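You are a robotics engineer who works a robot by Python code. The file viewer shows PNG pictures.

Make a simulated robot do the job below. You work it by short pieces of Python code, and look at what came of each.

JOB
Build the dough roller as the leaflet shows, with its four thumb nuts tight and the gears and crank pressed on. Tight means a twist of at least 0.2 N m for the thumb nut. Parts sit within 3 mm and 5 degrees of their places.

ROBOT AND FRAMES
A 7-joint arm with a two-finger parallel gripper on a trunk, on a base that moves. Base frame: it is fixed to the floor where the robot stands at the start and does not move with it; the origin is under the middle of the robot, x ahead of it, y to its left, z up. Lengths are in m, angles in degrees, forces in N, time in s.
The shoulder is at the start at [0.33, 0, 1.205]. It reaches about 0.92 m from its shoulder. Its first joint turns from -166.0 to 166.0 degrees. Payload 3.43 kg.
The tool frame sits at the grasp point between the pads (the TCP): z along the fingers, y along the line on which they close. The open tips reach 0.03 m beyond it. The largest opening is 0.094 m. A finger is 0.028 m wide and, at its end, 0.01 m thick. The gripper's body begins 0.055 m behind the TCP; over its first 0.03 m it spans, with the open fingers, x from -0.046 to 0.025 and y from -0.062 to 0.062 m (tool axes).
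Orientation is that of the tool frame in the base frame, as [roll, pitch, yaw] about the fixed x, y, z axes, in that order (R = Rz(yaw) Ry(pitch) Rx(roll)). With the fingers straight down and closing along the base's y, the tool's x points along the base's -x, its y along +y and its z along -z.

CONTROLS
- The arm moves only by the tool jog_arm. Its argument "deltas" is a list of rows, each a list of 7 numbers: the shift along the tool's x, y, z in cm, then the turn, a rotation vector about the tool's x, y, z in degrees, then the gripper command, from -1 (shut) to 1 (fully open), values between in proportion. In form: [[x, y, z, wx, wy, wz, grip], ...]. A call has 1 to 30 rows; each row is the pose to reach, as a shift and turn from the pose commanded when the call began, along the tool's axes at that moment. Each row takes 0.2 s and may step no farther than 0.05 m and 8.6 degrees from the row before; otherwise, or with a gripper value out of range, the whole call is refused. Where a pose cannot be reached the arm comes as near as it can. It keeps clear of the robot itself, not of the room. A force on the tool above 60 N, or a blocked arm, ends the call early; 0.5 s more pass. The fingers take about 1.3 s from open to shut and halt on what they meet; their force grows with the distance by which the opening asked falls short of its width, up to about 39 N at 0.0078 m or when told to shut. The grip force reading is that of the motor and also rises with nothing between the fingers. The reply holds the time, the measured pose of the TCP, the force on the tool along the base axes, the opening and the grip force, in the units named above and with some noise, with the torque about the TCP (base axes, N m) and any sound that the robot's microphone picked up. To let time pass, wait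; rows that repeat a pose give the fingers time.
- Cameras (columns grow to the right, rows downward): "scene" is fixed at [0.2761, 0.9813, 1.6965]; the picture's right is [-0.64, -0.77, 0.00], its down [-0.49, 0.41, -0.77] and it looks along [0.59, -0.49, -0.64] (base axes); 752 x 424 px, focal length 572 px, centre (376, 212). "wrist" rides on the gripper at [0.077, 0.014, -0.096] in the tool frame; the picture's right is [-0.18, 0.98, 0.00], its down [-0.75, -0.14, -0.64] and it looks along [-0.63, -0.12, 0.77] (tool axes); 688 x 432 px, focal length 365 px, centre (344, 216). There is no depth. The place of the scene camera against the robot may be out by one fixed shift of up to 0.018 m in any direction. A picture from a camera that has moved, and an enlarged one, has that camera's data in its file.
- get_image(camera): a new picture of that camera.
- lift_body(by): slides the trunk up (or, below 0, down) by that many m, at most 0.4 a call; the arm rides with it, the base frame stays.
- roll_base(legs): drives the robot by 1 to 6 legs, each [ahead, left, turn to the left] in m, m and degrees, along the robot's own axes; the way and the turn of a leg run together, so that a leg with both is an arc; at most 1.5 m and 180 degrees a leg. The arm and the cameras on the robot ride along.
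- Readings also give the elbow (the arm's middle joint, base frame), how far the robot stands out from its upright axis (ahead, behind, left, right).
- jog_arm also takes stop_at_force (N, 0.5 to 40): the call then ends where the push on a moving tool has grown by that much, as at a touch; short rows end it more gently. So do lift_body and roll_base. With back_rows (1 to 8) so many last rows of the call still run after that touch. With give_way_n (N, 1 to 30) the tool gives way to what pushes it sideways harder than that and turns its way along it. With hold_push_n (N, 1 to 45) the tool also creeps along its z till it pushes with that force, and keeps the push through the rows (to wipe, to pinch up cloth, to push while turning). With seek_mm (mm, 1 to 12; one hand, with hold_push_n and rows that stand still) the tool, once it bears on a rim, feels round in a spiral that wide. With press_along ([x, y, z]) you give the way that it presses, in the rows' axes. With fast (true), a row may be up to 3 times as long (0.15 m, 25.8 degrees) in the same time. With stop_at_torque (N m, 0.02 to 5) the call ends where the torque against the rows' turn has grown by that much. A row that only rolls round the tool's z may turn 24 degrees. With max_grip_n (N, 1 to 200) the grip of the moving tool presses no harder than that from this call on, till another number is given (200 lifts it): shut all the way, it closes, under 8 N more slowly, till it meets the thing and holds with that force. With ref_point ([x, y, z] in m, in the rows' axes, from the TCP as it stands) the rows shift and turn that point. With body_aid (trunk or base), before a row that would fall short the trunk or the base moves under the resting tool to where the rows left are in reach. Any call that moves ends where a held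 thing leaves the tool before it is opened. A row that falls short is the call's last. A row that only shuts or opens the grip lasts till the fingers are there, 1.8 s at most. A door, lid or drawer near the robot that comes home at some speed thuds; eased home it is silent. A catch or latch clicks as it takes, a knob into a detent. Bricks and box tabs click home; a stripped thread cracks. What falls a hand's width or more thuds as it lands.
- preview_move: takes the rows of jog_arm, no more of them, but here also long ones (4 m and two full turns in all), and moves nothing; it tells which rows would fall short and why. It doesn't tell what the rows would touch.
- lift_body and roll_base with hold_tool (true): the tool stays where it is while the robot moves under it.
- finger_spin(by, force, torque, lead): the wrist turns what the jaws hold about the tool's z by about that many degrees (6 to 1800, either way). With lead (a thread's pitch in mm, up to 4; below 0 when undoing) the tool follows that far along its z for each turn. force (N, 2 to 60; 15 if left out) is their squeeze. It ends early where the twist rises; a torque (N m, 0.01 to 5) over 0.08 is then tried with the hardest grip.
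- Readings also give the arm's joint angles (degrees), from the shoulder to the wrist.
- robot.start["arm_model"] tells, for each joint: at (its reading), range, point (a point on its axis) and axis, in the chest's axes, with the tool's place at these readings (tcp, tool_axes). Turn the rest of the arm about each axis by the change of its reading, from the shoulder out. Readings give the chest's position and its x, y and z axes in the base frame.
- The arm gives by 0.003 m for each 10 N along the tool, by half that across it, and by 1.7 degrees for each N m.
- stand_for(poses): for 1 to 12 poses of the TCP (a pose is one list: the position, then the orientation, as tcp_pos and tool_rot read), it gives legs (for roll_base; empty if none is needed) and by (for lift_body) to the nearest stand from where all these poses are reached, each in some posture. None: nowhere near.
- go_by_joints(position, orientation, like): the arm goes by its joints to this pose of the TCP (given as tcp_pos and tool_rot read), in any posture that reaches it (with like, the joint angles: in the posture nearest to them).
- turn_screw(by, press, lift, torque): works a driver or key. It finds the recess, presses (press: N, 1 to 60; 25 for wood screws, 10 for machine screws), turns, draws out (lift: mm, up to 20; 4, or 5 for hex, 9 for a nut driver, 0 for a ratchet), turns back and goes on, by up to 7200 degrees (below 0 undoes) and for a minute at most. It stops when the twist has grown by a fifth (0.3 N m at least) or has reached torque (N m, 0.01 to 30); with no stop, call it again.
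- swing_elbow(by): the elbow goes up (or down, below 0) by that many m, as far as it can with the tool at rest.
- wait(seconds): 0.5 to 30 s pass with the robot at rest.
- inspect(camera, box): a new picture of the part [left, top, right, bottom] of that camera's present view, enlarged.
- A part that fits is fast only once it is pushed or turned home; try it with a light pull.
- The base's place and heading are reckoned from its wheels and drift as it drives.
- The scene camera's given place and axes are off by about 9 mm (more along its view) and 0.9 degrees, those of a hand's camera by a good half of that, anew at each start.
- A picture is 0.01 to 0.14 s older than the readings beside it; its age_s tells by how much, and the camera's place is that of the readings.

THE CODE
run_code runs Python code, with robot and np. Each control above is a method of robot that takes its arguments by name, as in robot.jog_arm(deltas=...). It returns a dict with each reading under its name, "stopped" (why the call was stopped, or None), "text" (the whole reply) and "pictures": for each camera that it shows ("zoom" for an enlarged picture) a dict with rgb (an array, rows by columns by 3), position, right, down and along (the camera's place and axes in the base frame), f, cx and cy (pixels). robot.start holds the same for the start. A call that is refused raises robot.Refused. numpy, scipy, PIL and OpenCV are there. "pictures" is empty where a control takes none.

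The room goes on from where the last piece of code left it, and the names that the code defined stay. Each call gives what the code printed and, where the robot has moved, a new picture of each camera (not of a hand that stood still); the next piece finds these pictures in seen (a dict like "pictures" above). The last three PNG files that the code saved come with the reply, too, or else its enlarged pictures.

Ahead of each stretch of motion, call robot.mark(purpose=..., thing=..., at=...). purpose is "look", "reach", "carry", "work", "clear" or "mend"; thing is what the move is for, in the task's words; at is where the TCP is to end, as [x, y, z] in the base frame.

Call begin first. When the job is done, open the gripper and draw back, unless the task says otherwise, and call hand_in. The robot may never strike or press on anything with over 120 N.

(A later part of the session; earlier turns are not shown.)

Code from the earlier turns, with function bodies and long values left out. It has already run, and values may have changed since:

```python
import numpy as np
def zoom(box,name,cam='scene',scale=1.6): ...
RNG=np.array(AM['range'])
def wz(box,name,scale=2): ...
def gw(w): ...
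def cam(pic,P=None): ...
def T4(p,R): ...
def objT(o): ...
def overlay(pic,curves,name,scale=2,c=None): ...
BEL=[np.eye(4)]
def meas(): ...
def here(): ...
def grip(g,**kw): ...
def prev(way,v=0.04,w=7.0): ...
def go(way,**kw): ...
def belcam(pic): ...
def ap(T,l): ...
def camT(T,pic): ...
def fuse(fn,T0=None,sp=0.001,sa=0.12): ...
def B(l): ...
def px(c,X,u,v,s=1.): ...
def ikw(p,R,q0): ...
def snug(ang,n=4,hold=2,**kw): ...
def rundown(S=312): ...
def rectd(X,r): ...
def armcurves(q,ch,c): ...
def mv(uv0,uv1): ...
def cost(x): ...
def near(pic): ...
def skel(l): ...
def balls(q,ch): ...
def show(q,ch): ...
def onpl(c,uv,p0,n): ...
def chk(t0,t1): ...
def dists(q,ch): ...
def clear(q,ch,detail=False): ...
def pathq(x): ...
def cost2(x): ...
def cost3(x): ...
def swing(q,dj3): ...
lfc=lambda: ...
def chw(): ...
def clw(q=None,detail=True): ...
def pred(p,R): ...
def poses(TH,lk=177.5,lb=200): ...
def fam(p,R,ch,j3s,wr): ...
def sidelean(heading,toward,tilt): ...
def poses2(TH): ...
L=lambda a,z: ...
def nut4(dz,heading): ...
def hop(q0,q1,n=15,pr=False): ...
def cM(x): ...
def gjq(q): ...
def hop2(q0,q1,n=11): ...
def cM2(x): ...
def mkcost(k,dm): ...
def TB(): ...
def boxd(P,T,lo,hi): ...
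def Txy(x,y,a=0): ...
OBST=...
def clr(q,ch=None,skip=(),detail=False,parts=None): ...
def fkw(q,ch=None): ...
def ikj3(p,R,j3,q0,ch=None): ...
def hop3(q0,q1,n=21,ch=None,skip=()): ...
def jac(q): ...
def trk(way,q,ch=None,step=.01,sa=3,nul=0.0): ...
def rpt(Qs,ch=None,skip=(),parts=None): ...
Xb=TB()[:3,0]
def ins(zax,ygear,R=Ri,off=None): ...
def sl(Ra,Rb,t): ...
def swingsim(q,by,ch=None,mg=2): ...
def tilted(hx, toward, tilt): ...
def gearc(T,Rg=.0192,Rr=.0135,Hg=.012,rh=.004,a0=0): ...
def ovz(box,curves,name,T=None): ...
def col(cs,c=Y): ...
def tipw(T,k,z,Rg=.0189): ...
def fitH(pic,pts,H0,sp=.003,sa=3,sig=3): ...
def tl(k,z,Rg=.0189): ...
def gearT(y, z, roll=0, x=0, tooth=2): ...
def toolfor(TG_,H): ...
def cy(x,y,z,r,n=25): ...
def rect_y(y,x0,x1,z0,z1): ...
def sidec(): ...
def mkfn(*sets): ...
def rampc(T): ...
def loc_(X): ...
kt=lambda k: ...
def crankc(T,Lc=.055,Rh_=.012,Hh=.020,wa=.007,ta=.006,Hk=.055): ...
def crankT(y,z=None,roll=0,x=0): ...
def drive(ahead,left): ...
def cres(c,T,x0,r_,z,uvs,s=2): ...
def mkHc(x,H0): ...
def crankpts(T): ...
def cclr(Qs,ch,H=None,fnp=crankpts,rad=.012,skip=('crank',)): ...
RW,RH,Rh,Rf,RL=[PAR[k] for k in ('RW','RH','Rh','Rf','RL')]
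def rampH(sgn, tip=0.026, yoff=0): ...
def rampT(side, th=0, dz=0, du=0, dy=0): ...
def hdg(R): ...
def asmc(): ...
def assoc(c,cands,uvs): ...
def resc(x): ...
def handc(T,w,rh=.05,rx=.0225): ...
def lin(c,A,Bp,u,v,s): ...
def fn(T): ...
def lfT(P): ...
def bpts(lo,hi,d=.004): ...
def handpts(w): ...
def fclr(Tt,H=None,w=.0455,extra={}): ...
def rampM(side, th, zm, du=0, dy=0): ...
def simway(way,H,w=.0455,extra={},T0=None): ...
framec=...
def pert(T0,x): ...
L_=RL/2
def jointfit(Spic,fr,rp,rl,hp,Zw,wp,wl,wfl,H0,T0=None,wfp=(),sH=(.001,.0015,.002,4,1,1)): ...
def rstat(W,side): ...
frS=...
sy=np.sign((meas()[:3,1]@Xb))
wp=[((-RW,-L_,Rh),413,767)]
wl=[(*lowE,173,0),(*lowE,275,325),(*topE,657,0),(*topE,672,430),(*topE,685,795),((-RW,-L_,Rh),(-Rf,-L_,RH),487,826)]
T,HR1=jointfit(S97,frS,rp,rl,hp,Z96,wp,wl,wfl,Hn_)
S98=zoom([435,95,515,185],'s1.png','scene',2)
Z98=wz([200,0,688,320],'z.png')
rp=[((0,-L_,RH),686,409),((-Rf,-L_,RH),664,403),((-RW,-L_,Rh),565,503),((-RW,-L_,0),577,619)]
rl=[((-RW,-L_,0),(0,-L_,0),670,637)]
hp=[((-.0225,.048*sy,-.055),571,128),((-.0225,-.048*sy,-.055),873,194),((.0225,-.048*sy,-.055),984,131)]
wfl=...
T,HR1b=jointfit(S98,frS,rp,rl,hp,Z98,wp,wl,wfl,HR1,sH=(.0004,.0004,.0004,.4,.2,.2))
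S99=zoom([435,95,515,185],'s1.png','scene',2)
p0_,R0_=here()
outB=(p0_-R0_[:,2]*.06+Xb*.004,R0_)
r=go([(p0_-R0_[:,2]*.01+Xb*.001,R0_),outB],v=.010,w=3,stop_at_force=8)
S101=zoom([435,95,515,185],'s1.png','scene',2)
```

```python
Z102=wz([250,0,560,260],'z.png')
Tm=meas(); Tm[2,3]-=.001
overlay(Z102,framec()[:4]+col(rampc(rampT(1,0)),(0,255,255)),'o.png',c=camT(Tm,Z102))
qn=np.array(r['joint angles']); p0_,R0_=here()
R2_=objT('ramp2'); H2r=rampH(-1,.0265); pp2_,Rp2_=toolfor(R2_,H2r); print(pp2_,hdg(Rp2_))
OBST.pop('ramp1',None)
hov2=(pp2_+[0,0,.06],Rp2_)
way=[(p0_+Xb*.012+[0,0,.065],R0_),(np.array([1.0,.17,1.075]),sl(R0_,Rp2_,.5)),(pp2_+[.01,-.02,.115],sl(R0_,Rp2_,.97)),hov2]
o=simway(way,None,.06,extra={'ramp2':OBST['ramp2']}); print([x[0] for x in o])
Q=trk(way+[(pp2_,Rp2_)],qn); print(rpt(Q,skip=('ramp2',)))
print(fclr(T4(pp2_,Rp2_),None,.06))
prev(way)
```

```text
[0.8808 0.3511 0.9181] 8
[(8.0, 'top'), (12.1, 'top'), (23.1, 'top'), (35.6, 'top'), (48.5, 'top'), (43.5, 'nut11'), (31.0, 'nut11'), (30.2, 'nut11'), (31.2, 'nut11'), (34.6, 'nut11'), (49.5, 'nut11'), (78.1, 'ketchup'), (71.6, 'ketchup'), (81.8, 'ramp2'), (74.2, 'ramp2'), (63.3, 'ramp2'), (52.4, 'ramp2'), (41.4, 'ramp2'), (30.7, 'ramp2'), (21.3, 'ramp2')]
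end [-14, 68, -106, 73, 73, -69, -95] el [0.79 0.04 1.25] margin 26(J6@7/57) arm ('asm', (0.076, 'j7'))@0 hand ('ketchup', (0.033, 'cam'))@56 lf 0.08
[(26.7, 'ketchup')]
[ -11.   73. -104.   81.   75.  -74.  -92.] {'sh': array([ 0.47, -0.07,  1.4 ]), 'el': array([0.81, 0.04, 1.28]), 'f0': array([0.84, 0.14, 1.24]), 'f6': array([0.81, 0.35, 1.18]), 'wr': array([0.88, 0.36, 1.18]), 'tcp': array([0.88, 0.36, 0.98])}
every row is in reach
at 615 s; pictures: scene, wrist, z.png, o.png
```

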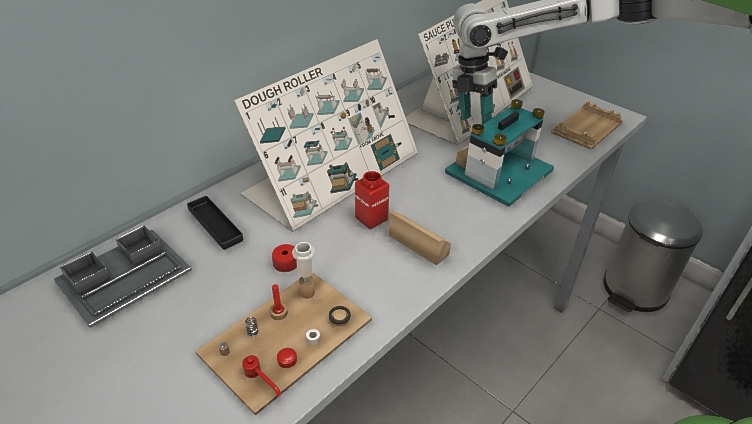

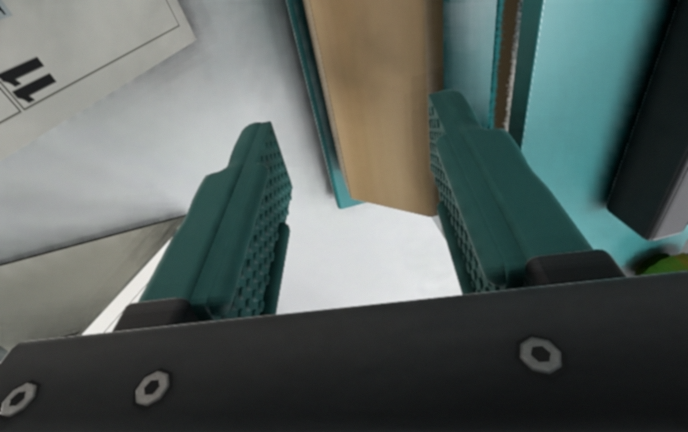

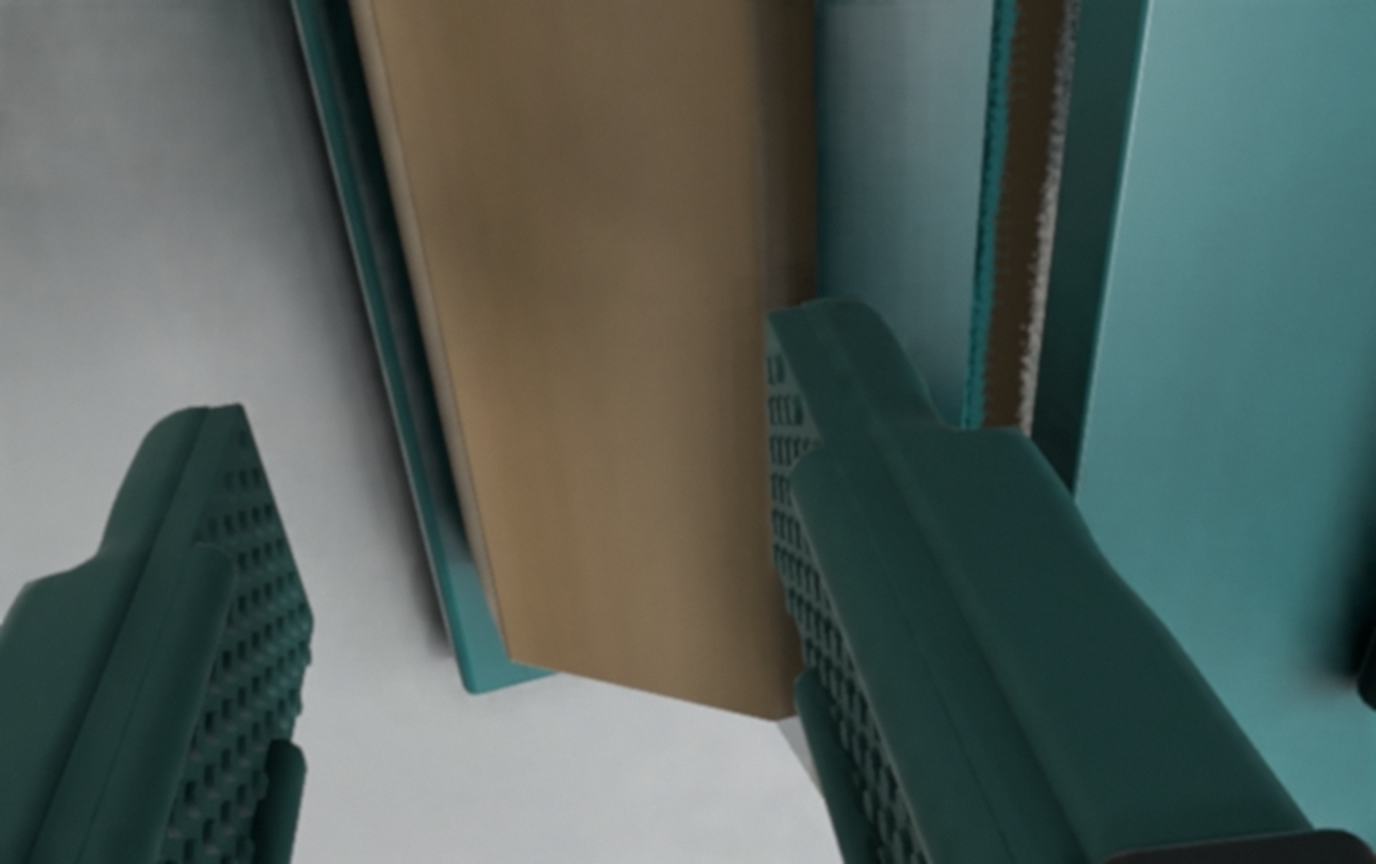

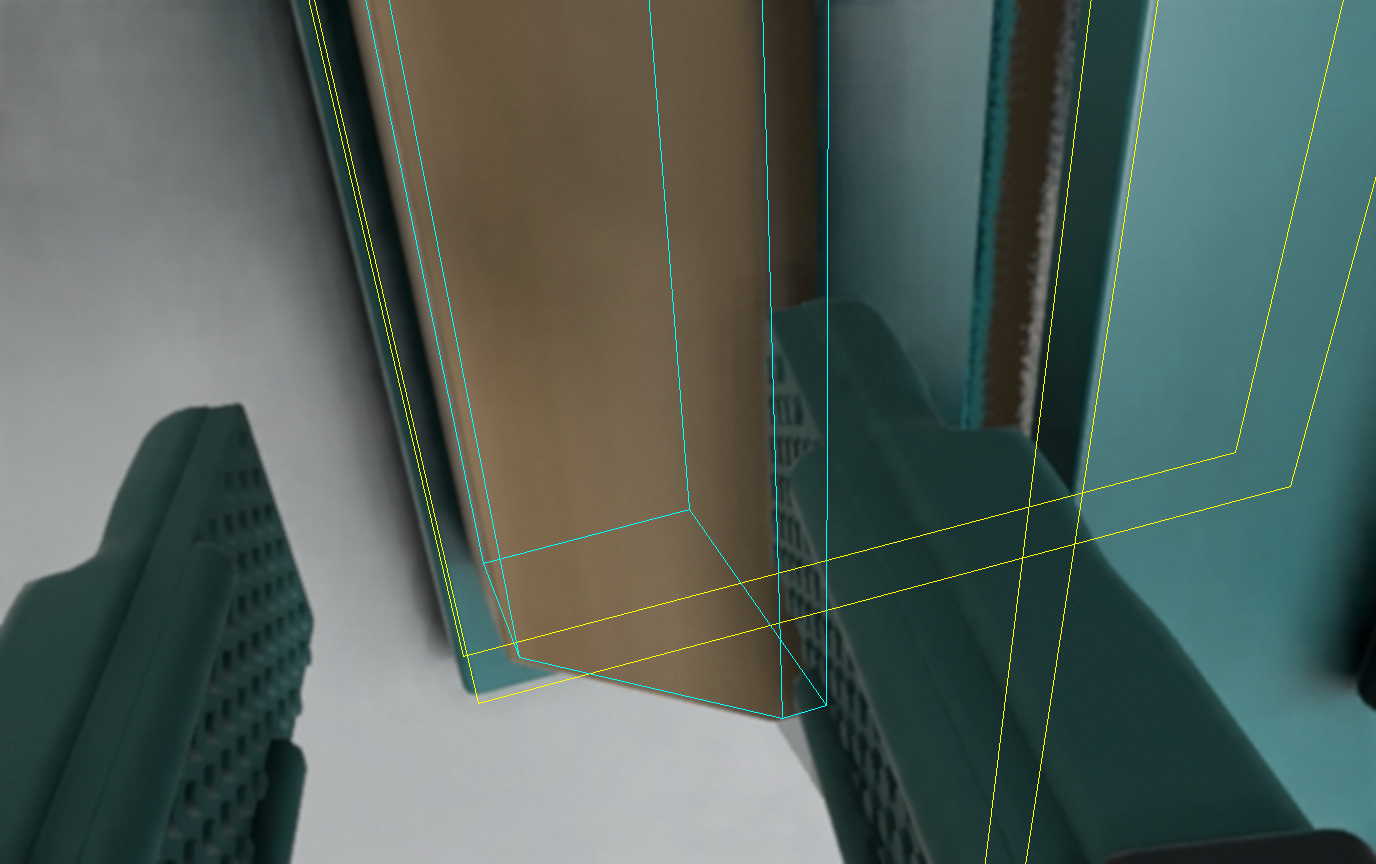

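```python
robot.mark(purpose='reach',thing='second ramp',at=pp2_.tolist())
r=go(way,v=.04,w=7,hold=2,grip=gw(.060),gstart=3)
W103=robot.get_image(camera='wrist')['pictures']['wrist']
overlay(W103,col(rampc(R2_)),'o.png',c=camT(meas(),W103))
S103=zoom([380,165,470,275],'s1.png','scene',2)
overlay(S103,col(rampc(R2_),(0,255,255))+col(handc(meas(),.0595,.048),(255,0,255)),'o2.png',c=cam(S103))
```

```text
t 619.6 p [0.8761, 0.3626, 0.9766] rot [179.7, -0.1, 8.6] F [0.5, 0.1, -0.3] T [0.03, -0.03, 0.02] w 0.0506 gf 0.2 q [-11.3, 73.2, -103.8, 81.4, 74.8, -74.6, -92.1] elb [0.8116, 0.0376, 1.2796]
['mean force: [0.16, 0.27, -0.14]', "joints allow a turn about the tool's z of: [290.0, -80.0]"]
  cam-tool [0.8755 0.3609 0.9779] [179.78   0.07   8.77] err mm [-0.6 -0.3  0.4] deg [-0.18 -0.    0.01]
at 620 s; pictures: scene, wrist, o.png, s1.png, o2.png
```

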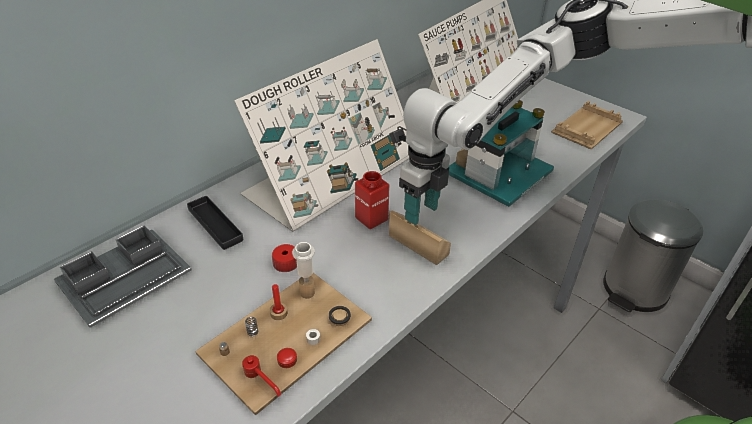

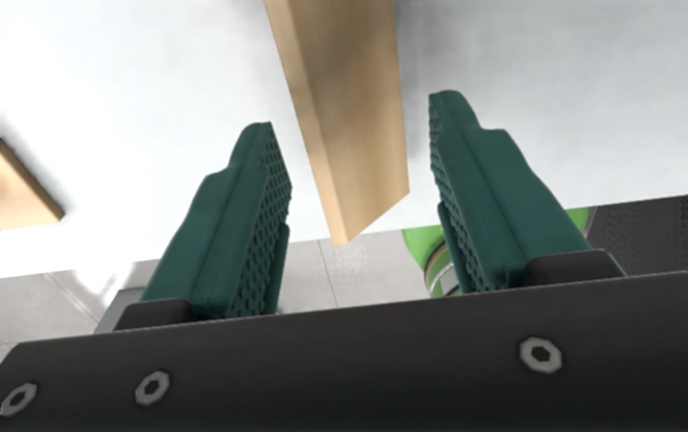

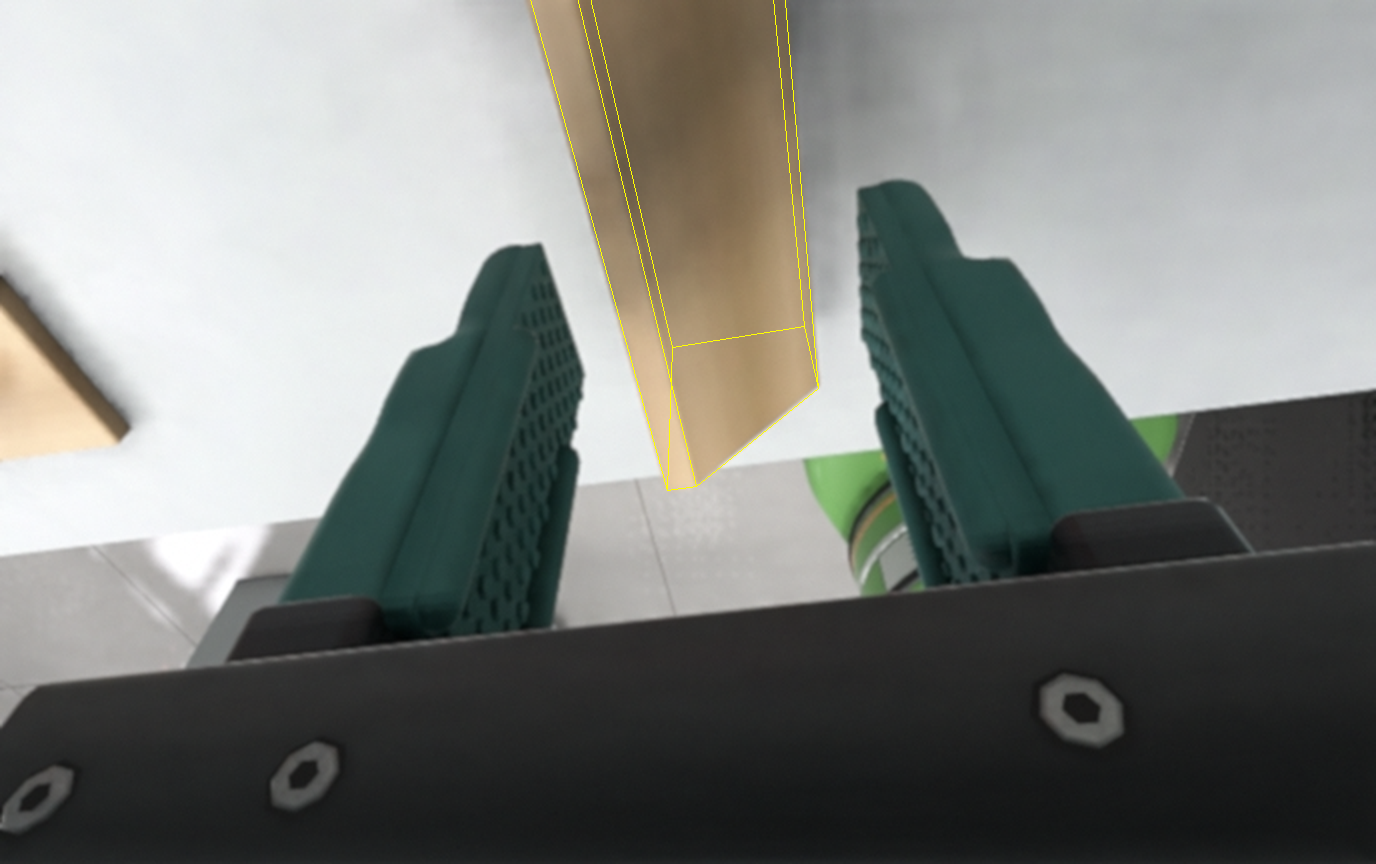

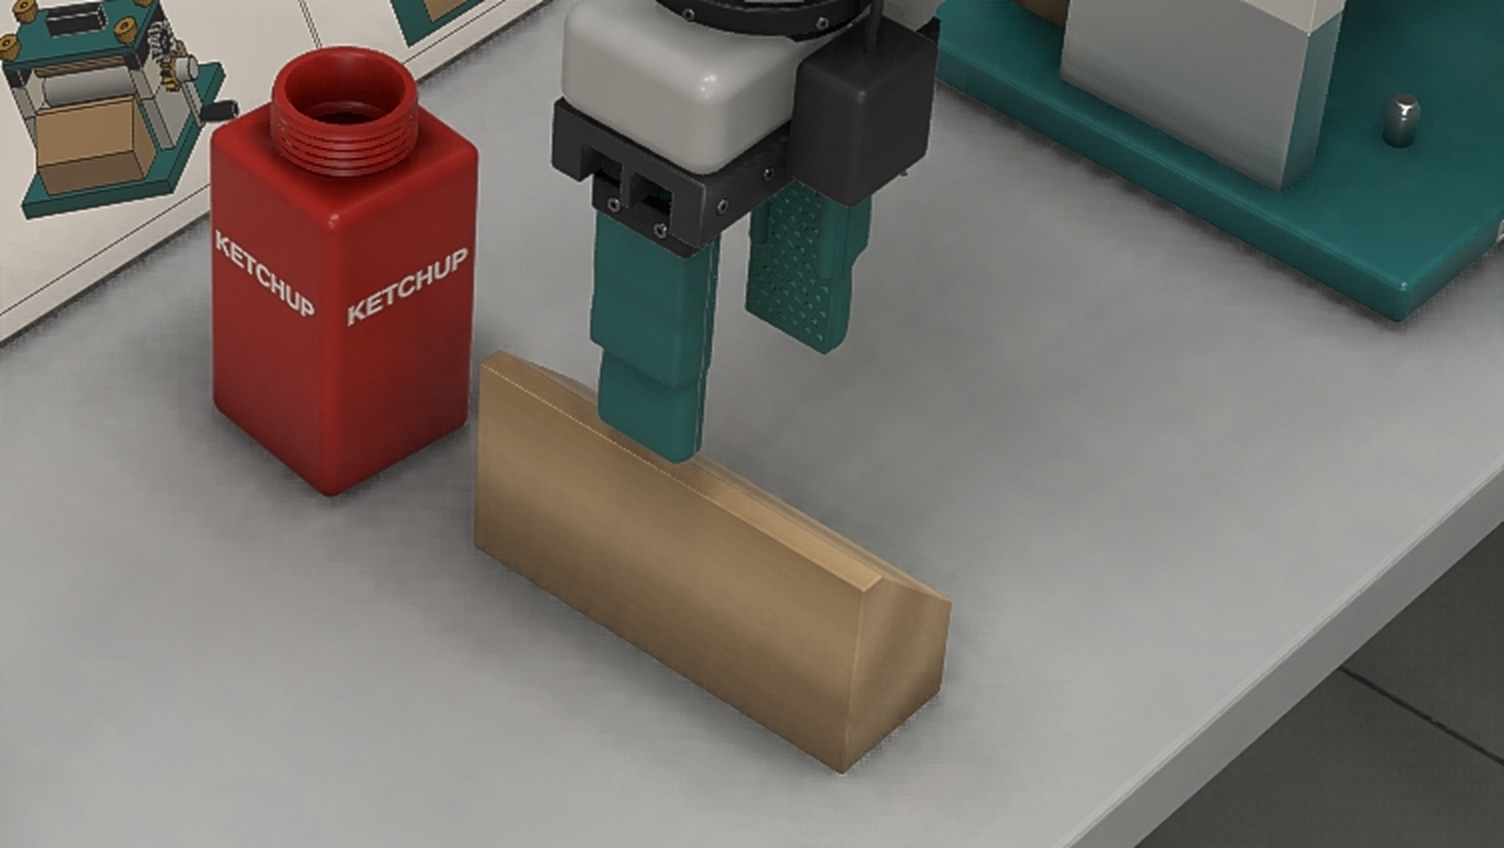

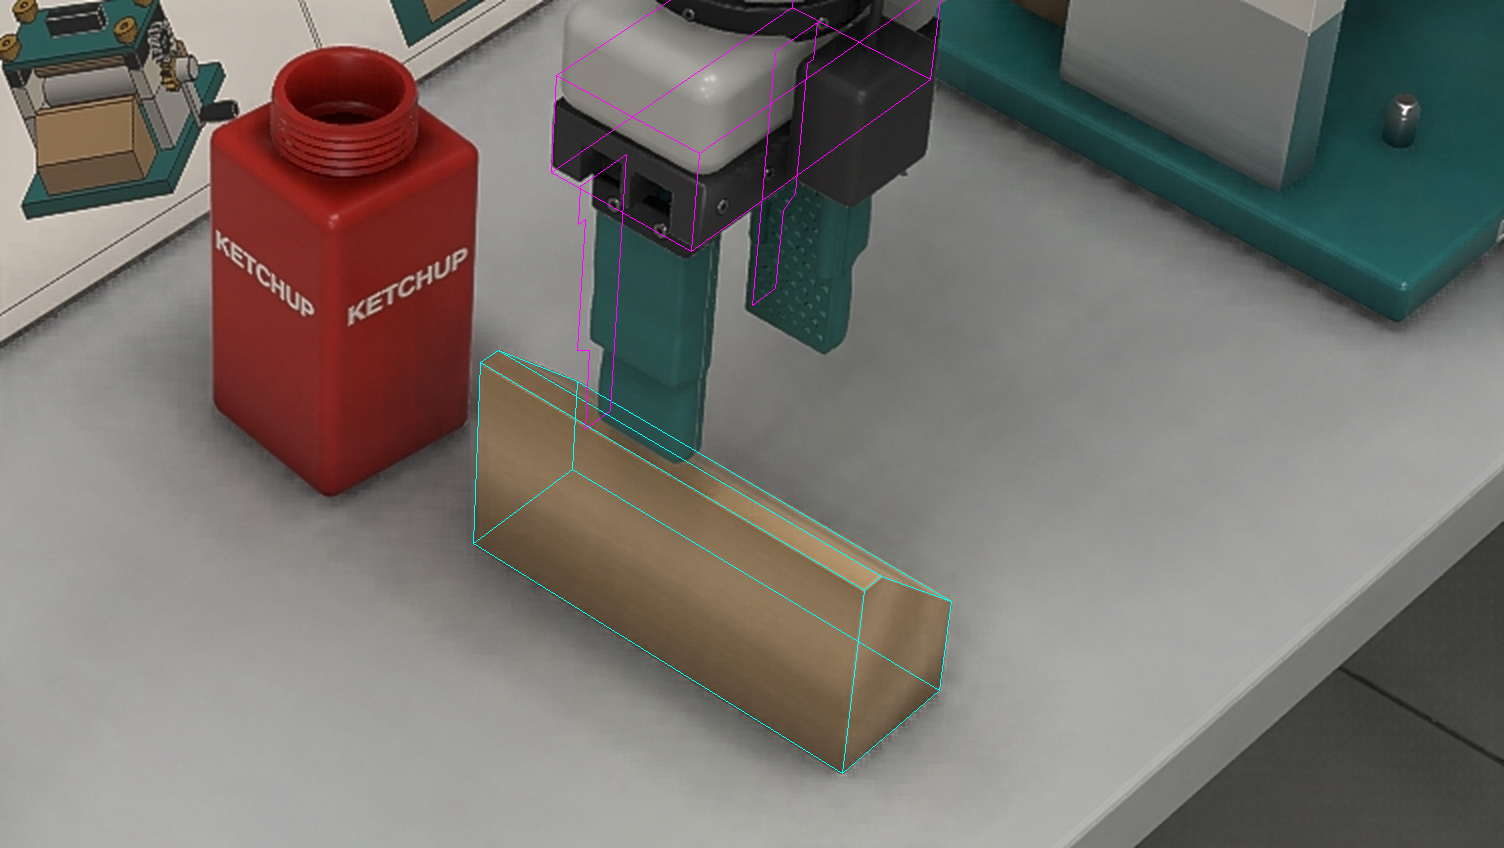

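```python
def fn(T):
    c=camT(T,W103); L=RL/2
    return [px(c,ap(R2_,l),u,v,2) for l,u,v in [((-RW,L,Rh),819,383),((-Rf,L,RH),694,487),((0,L,RH),667,489)]]+[lin(c,ap(R2_,(0,L,RH)),ap(R2_,(0,0,RH)),529,2,1.5),lin(c,ap(R2_,(-RW,L,Rh)),ap(R2_,(-RW,0,Rh)),787,2,1.5)]
T=fuse(fn,sp=.0015,sa=.2)
BEL[0]=T
robot.mark(purpose='reach',thing='second ramp',at=pp2_.tolist())
r=go([(pp2_,Rp2_)],v=.015,w=3,hold=2,stop_at_force=8,grip=gw(.060))
W104=robot.get_image(camera='wrist')['pictures']['wrist']
overlay(W104,col(rampc(R2_)),'o.png',c=belcam(W104))
```

```text
fuse [-1.2 -0.2 -1. ] [ 0.04  0.08 -0.02] [-0.1  1.   0.4 -0.4 -0.   0.1 -0.6  0.8]
t 622.5 p [0.8785, 0.3612, 0.9175] rot [179.8, -0.1, 8.8] F [-0.3, 0.8, 0.3] T [-0.01, 0.03, 0.0] w 0.0607 gf 0.1 q [-14.6, 68.2, -106.0, 72.4, 72.6, -69.4, -95.6] elb [0.7951, 0.0552, 1.2509]
['mean force: [0.16, -0.29, -0.14]', "joints allow a turn about the tool's z of: [290.0, -70.0]"]
  cam-tool [0.8774 0.3623 0.9178] [179.69   0.07   8.78] err mm [1.3 1.1 0.2] deg [-0.26 -0.02  0.02]
at 623 s; pictures: scene, wrist, o.png
```

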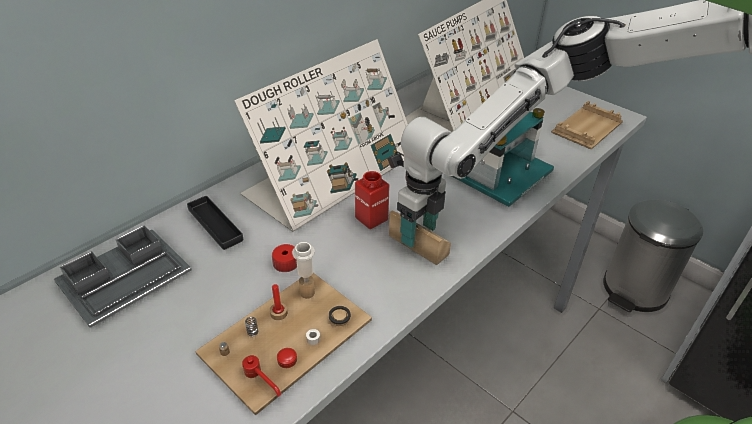

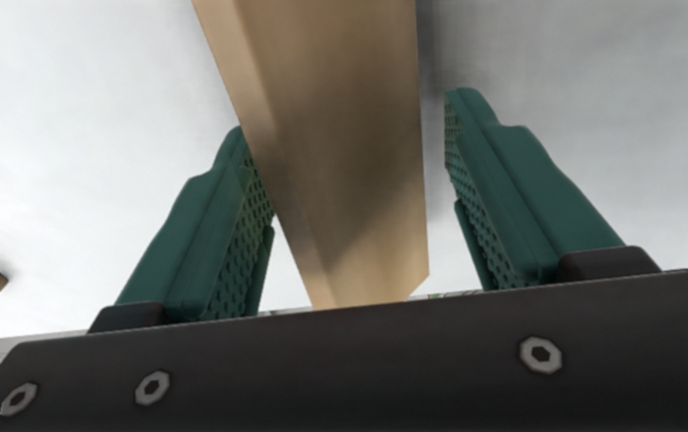

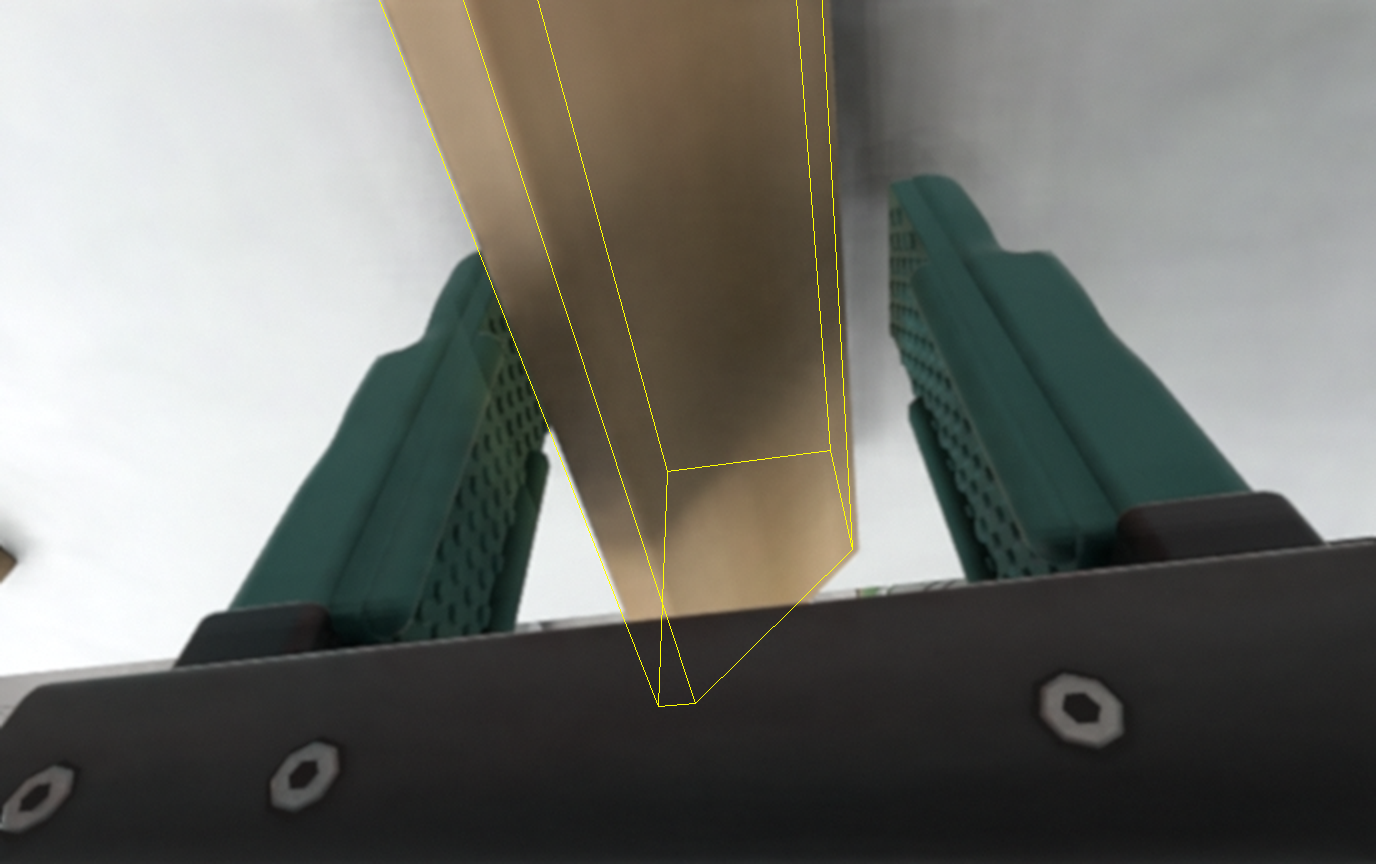

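```python
r=grip(-1,max_grip_n=22)
Z180=np.diag([-1.,-1,1,1]); Hs_=HR1b.copy(); Hs_[0,3]=0
H2e=Z180@Hs_; print(H2e,'\n',H2r)
p0_,R0_=here(); qn=np.array(r['joint angles'])
hvF=toolfor(rampM(-1,17,.028,.007),H2e); upF=toolfor(rampM(-1,12,.055,.030),H2e)
wayF=[(p0_+[-.005,-.008,.05],R0_),(np.array([.865,.25,.985]),sl(R0_,upF[1],.5)),(np.array([.845,.12,.985]),sl(R0_,upF[1],.95)),upF,hvF]
o=simway(wayF,H2e); print([min(x) for x in o])
Q=trk(wayF+[toolfor(rampM(-1,15,.008),H2e)],qn); print(rpt(Q,skip=('ramp2',)))
Tf=rampM(-1,15,.0089)@np.linalg.inv(H2e); print(fclr(Tf,None,.0441),fclr(Tf,None,.050))
print(rpt(trk([(Tf[:3,3]-Tf[:3,2]*.07,Tf[:3,:3])],Q[-1]),skip=('ramp2',)))
prev(wayF)
```

```text
t 624.0 p [0.8789, 0.361, 0.9177] rot [179.5, -0.1, 8.9] F [-0.2, -0.7, 1.4] T [-0.12, -0.05, 0.0] w 0.0451 gf 21.9 q [-14.8, 68.3, -105.9, 72.1, 72.7, -69.6, -95.8] elb [0.7937, 0.0538, 1.2514]
['mean force: [0.15, -0.19, 0.3]', "joints allow a turn about the tool's z of: [290.0, -70.0]"]
  cam-tool [0.8769 0.3613 0.9185] [179.55  -0.12   8.96] err mm [0.8 0.1 0.9] deg [-0.37 -0.22  0.2 ]
[[ 0.0041 -1.     -0.001   0.    ]
 [-0.9983 -0.0042  0.0586 -0.0228]
 [-0.0586  0.0008 -0.9983  0.056 ]
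 [ 0.      0.      0.      1.    ]] 
 [[-0.     -1.     -0.     -0.    ]
 [-1.     -0.     -0.     -0.0215]
 [-0.     -0.     -1.      0.0565]
 [ 0.      0.      0.      1.    ]]
[(32.6, 'ketchup'), (40.2, 'ketchup'), (48.7, 'ketchup'), (57.7, 'ketchup'), (59.4, 'ketchup'), (65.2, 'ketchup'), (74.0, 'ketchup'), (85.0, 'ketchup'), (96.2, 'nut11'), (75.7, 'nut-11'), (56.0, 'nut-11'), (35.5, 'blkL'), (13.7, 'nut-11'), (0.0, 'blkL'), (12.6, 'nut-11'), (11.3, 'nut-11'), (15.0, 'nut-11'), (18.7, 'top'), (22.0, 'top'), (25.4, 'top'), (22.3, 'top'), (19.7, 'top'), (17.3, 'top'), (15.0, 'blkL'), (10.9, 'blkL')]
end [52, 62, -123, 122, 38, -77, -13] el [ 0.69 -0.3   1.21] margin 16(J4@48/56) arm ('asm', (0.029, 'j7'))@54 hand ('asm', (-0.014, 'rail'))@54 lf 0.19
[(5.2, 'top')] [(2.8, 'top')]
end [53, 67, -118, 132, 43, -85, -11] el [ 0.7  -0.32  1.24] margin 15(J4@8/9) arm ('asm', (0.022, 'j7'))@0 hand ('asm', (-0.021, 'rail'))@0 lf 0.19
[  53.   64. -124.  126.   35.  -79.  -11.] {'sh': array([ 0.47, -0.07,  1.4 ]), 'el': array([ 0.69, -0.3 ,  1.21]), 'f0': array([ 0.73, -0.21,  1.17]), 'f6': array([0.75, 0.01, 1.14]), 'wr': array([0.81, 0.01, 1.16]), 'tcp': array([0.86, 0.02, 0.96])}
every row is in reach
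at 624 s; pictures: scene, wrist
```

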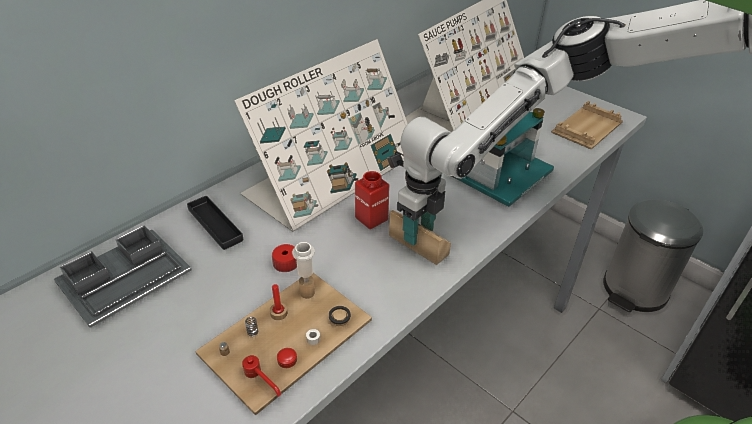

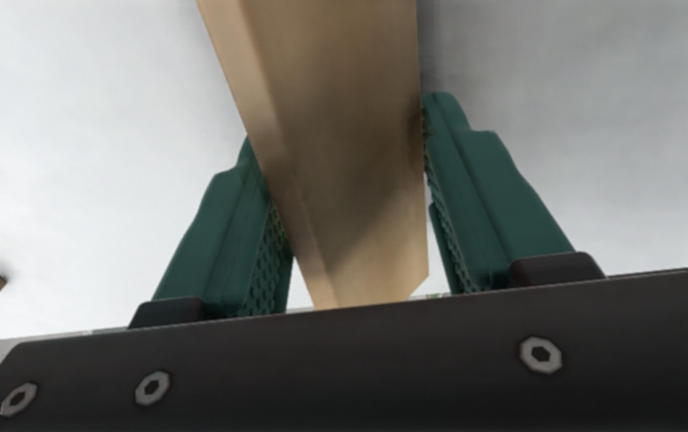

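```python
upF=toolfor(rampM(-1,12,.055,.034),H2e); hvF=toolfor(rampM(-1,17,.028,.008),H2e)
wayF=[(p0_+[-.008,-.008,.05],R0_),(np.array([.835,.26,.982]),sl(R0_,upF[1],.55)),(np.array([.822,.14,.982]),sl(R0_,upF[1],1.)),upF,hvF]
o=simway(wayF,H2e); print([min(x) for x in o])
Q=trk(wayF,qn); print(rpt(Q,skip=('ramp2',)))
if min(min(x)[0] for x in o[:-4])>20 and (RNG[3,1]-Q[:,3]).min()>6:
    robot.mark(purpose='carry',thing='second ramp',at=Tf[:3,3].tolist())
    r=go(wayF,v=.028,w=6,hold=2)
    S105=zoom([465,130,555,215],'s1.png','scene',2)
    Z105=wz([150,0,638,320],'z.png')
    overlay(S105,col(rampc(meas()@H2e),(0,255,255))+col(handc(meas(),.0441,.048),(255,0,255)),'o2.png',c=cam(S105))
```

```text
[(33.0, 'ketchup'), (41.0, 'ketchup'), (49.7, 'ketchup'), (59.0, 'ketchup'), (62.4, 'ketchup'), (72.4, 'ketchup'), (85.9, 'ketchup'), (101.4, 'ketchup'), (100.8, 'nut-11'), (81.5, 'nut-11'), (65.0, 'nut-11'), (57.9, 'nut-11'), (37.9, 'nut-11'), (25.2, 'blkL'), (37.0, 'blkL'), (29.5, 'nut-11'), (29.1, 'nut-11'), (28.9, 'nut-11'), (29.5, 'top'), (29.4, 'top'), (25.6, 'top'), (22.4, 'top'), (19.5, 'top'), (16.6, 'blkL'), (11.8, 'blkL')]
end [53, 64, -124, 126, 35, -79, -11] el [ 0.69 -0.31  1.22] margin 15(J4@51/56) arm ('asm', (0.051, 'j7'))@54 hand ('asm', (0.009, 'rail'))@54 lf 0.19
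t 629.4 p [0.8602, 0.0185, 0.9594] rot [-166.4, -0.2, -81.8] F [-0.4, 0.7, -2.0] T [0.01, 0.0, 0.0] w 0.0439 gf 23.2 q [51.7, 65.3, -124.5, 126.7, 35.6, -78.2, -9.6] elb [0.6994, -0.3045, 1.2209]
['mean force: [0.29, 0.08, -1.66]', "joints allow a turn about the tool's z of: [310.0, -190.0]"]
  cam-tool [0.8605 0.017  0.9605] [-166.27   -0.13  -81.84] err mm [0.3 0.5 1.4] deg [-0.05 -0.14  0.17]
at 629 s; pictures: scene, wrist, s1.png, z.png, o2.png
```

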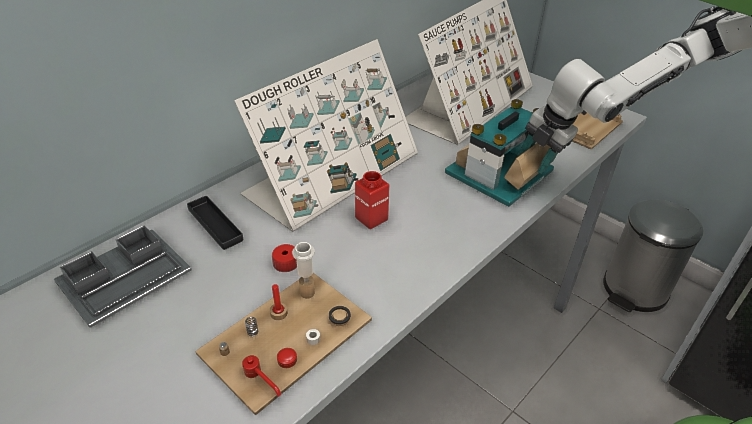

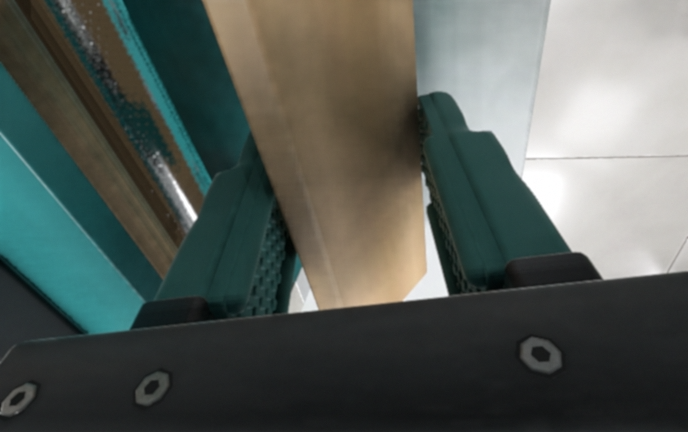

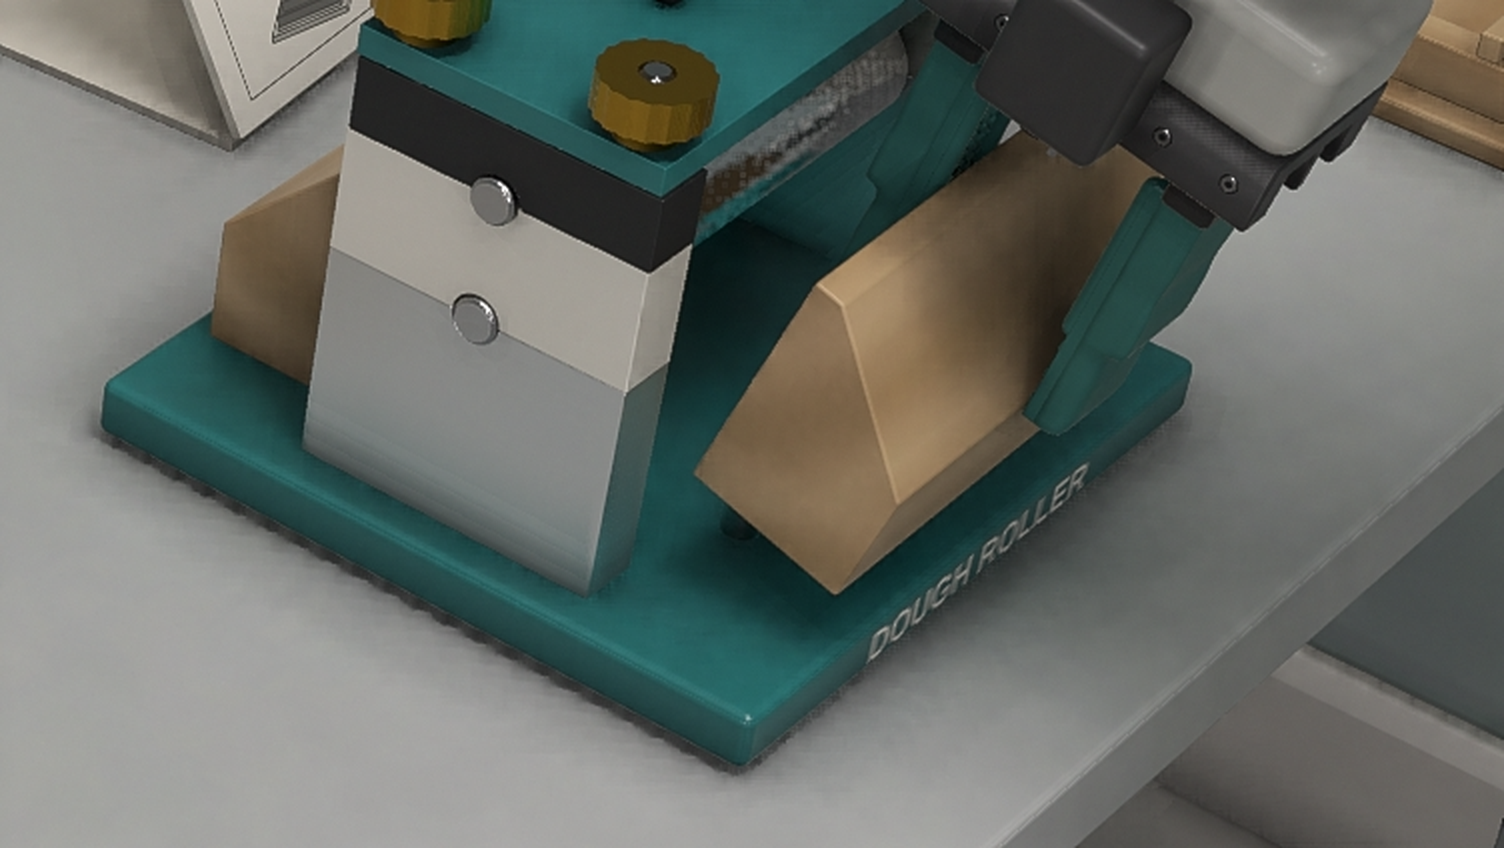

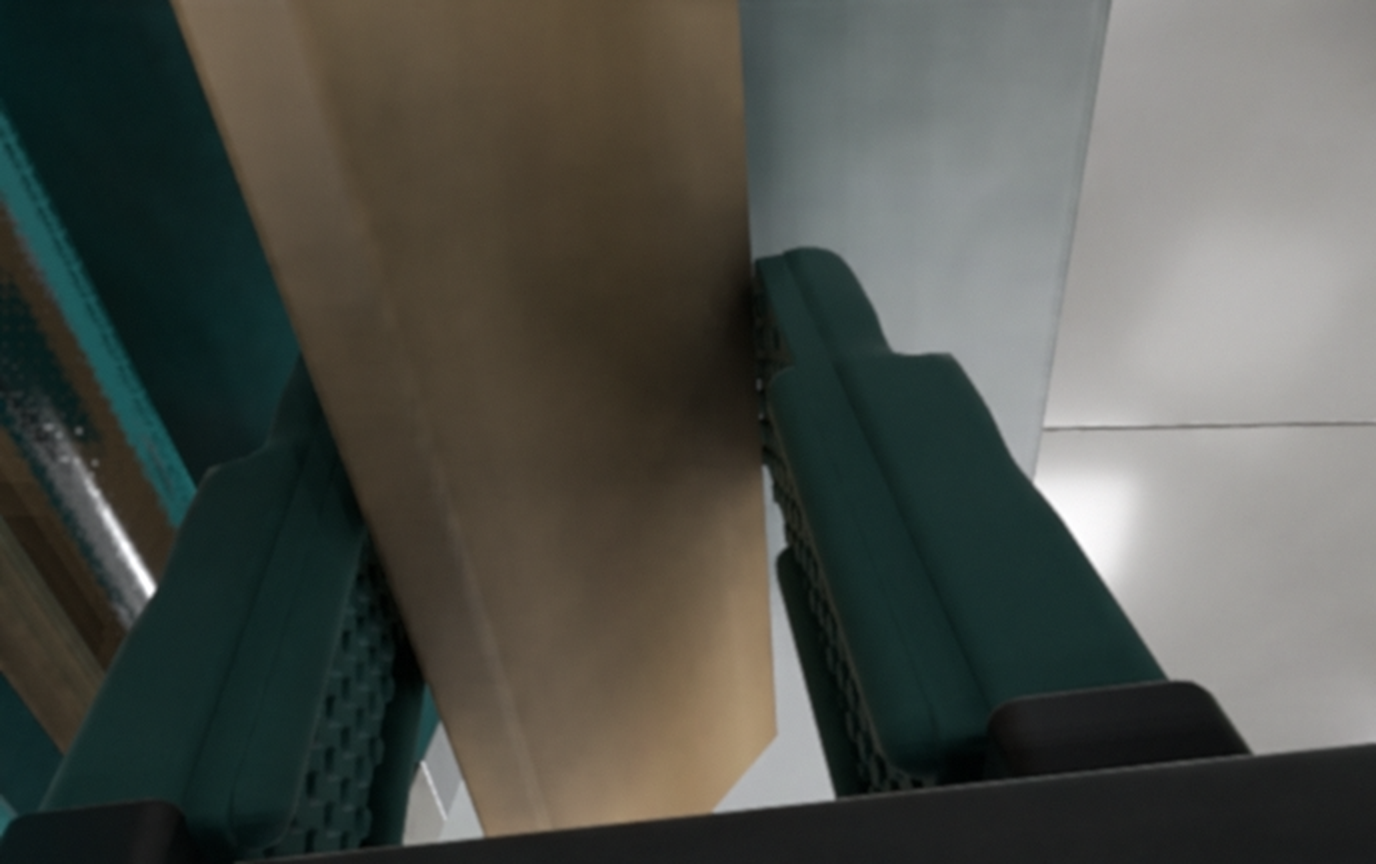

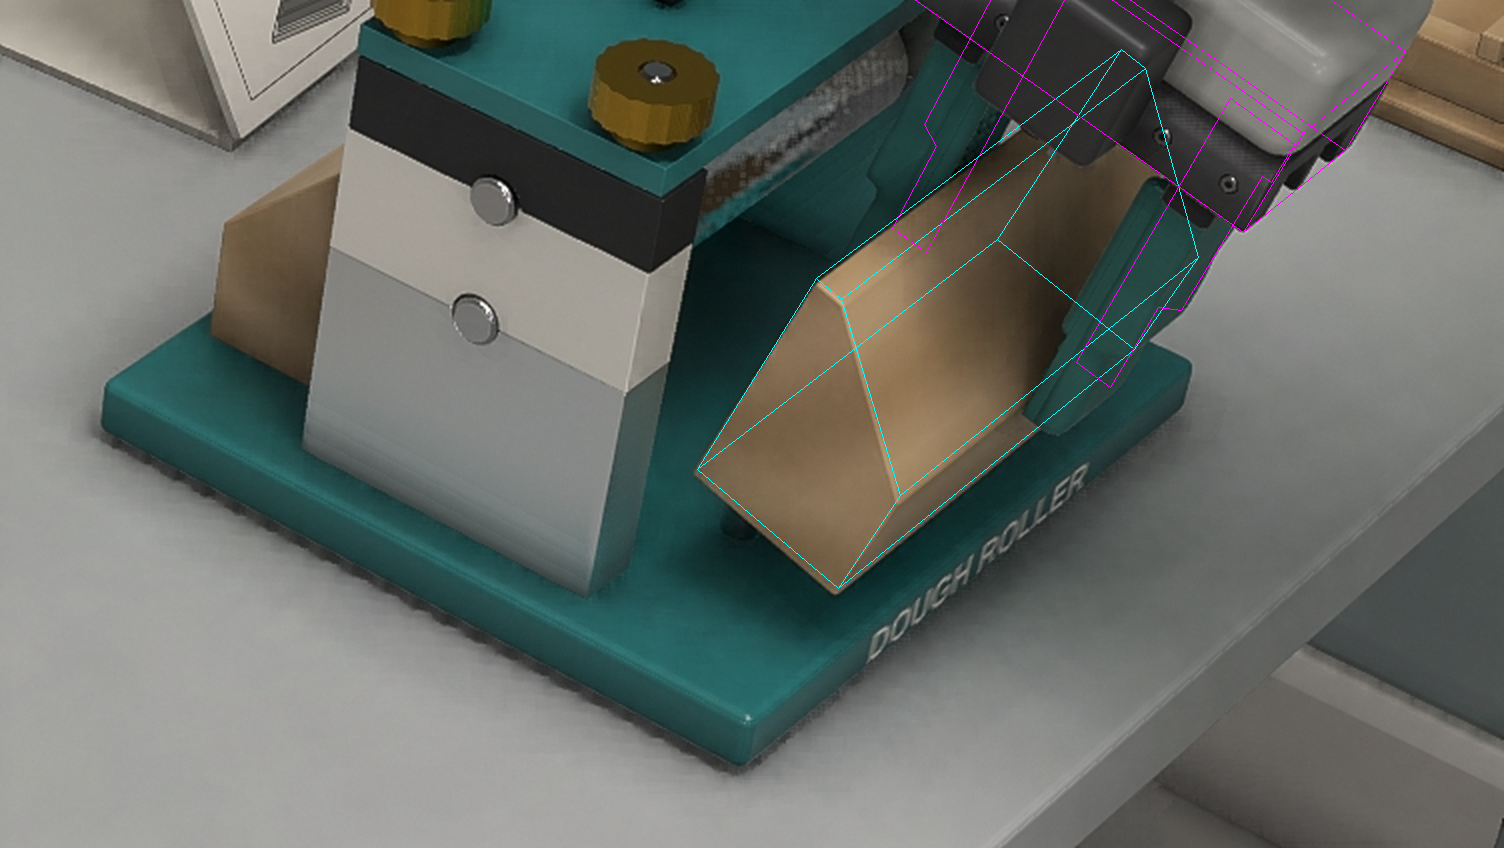

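```python
Z105=wz([0,0,520,326],'z.png')
overlay(Z105,framec()[2:8]+col(rampc(meas()@H2e),(0,255,255)),'o.png',c=camT(meas(),Z105))
```

```text
at 629 s; pictures: z.png, o.png
```

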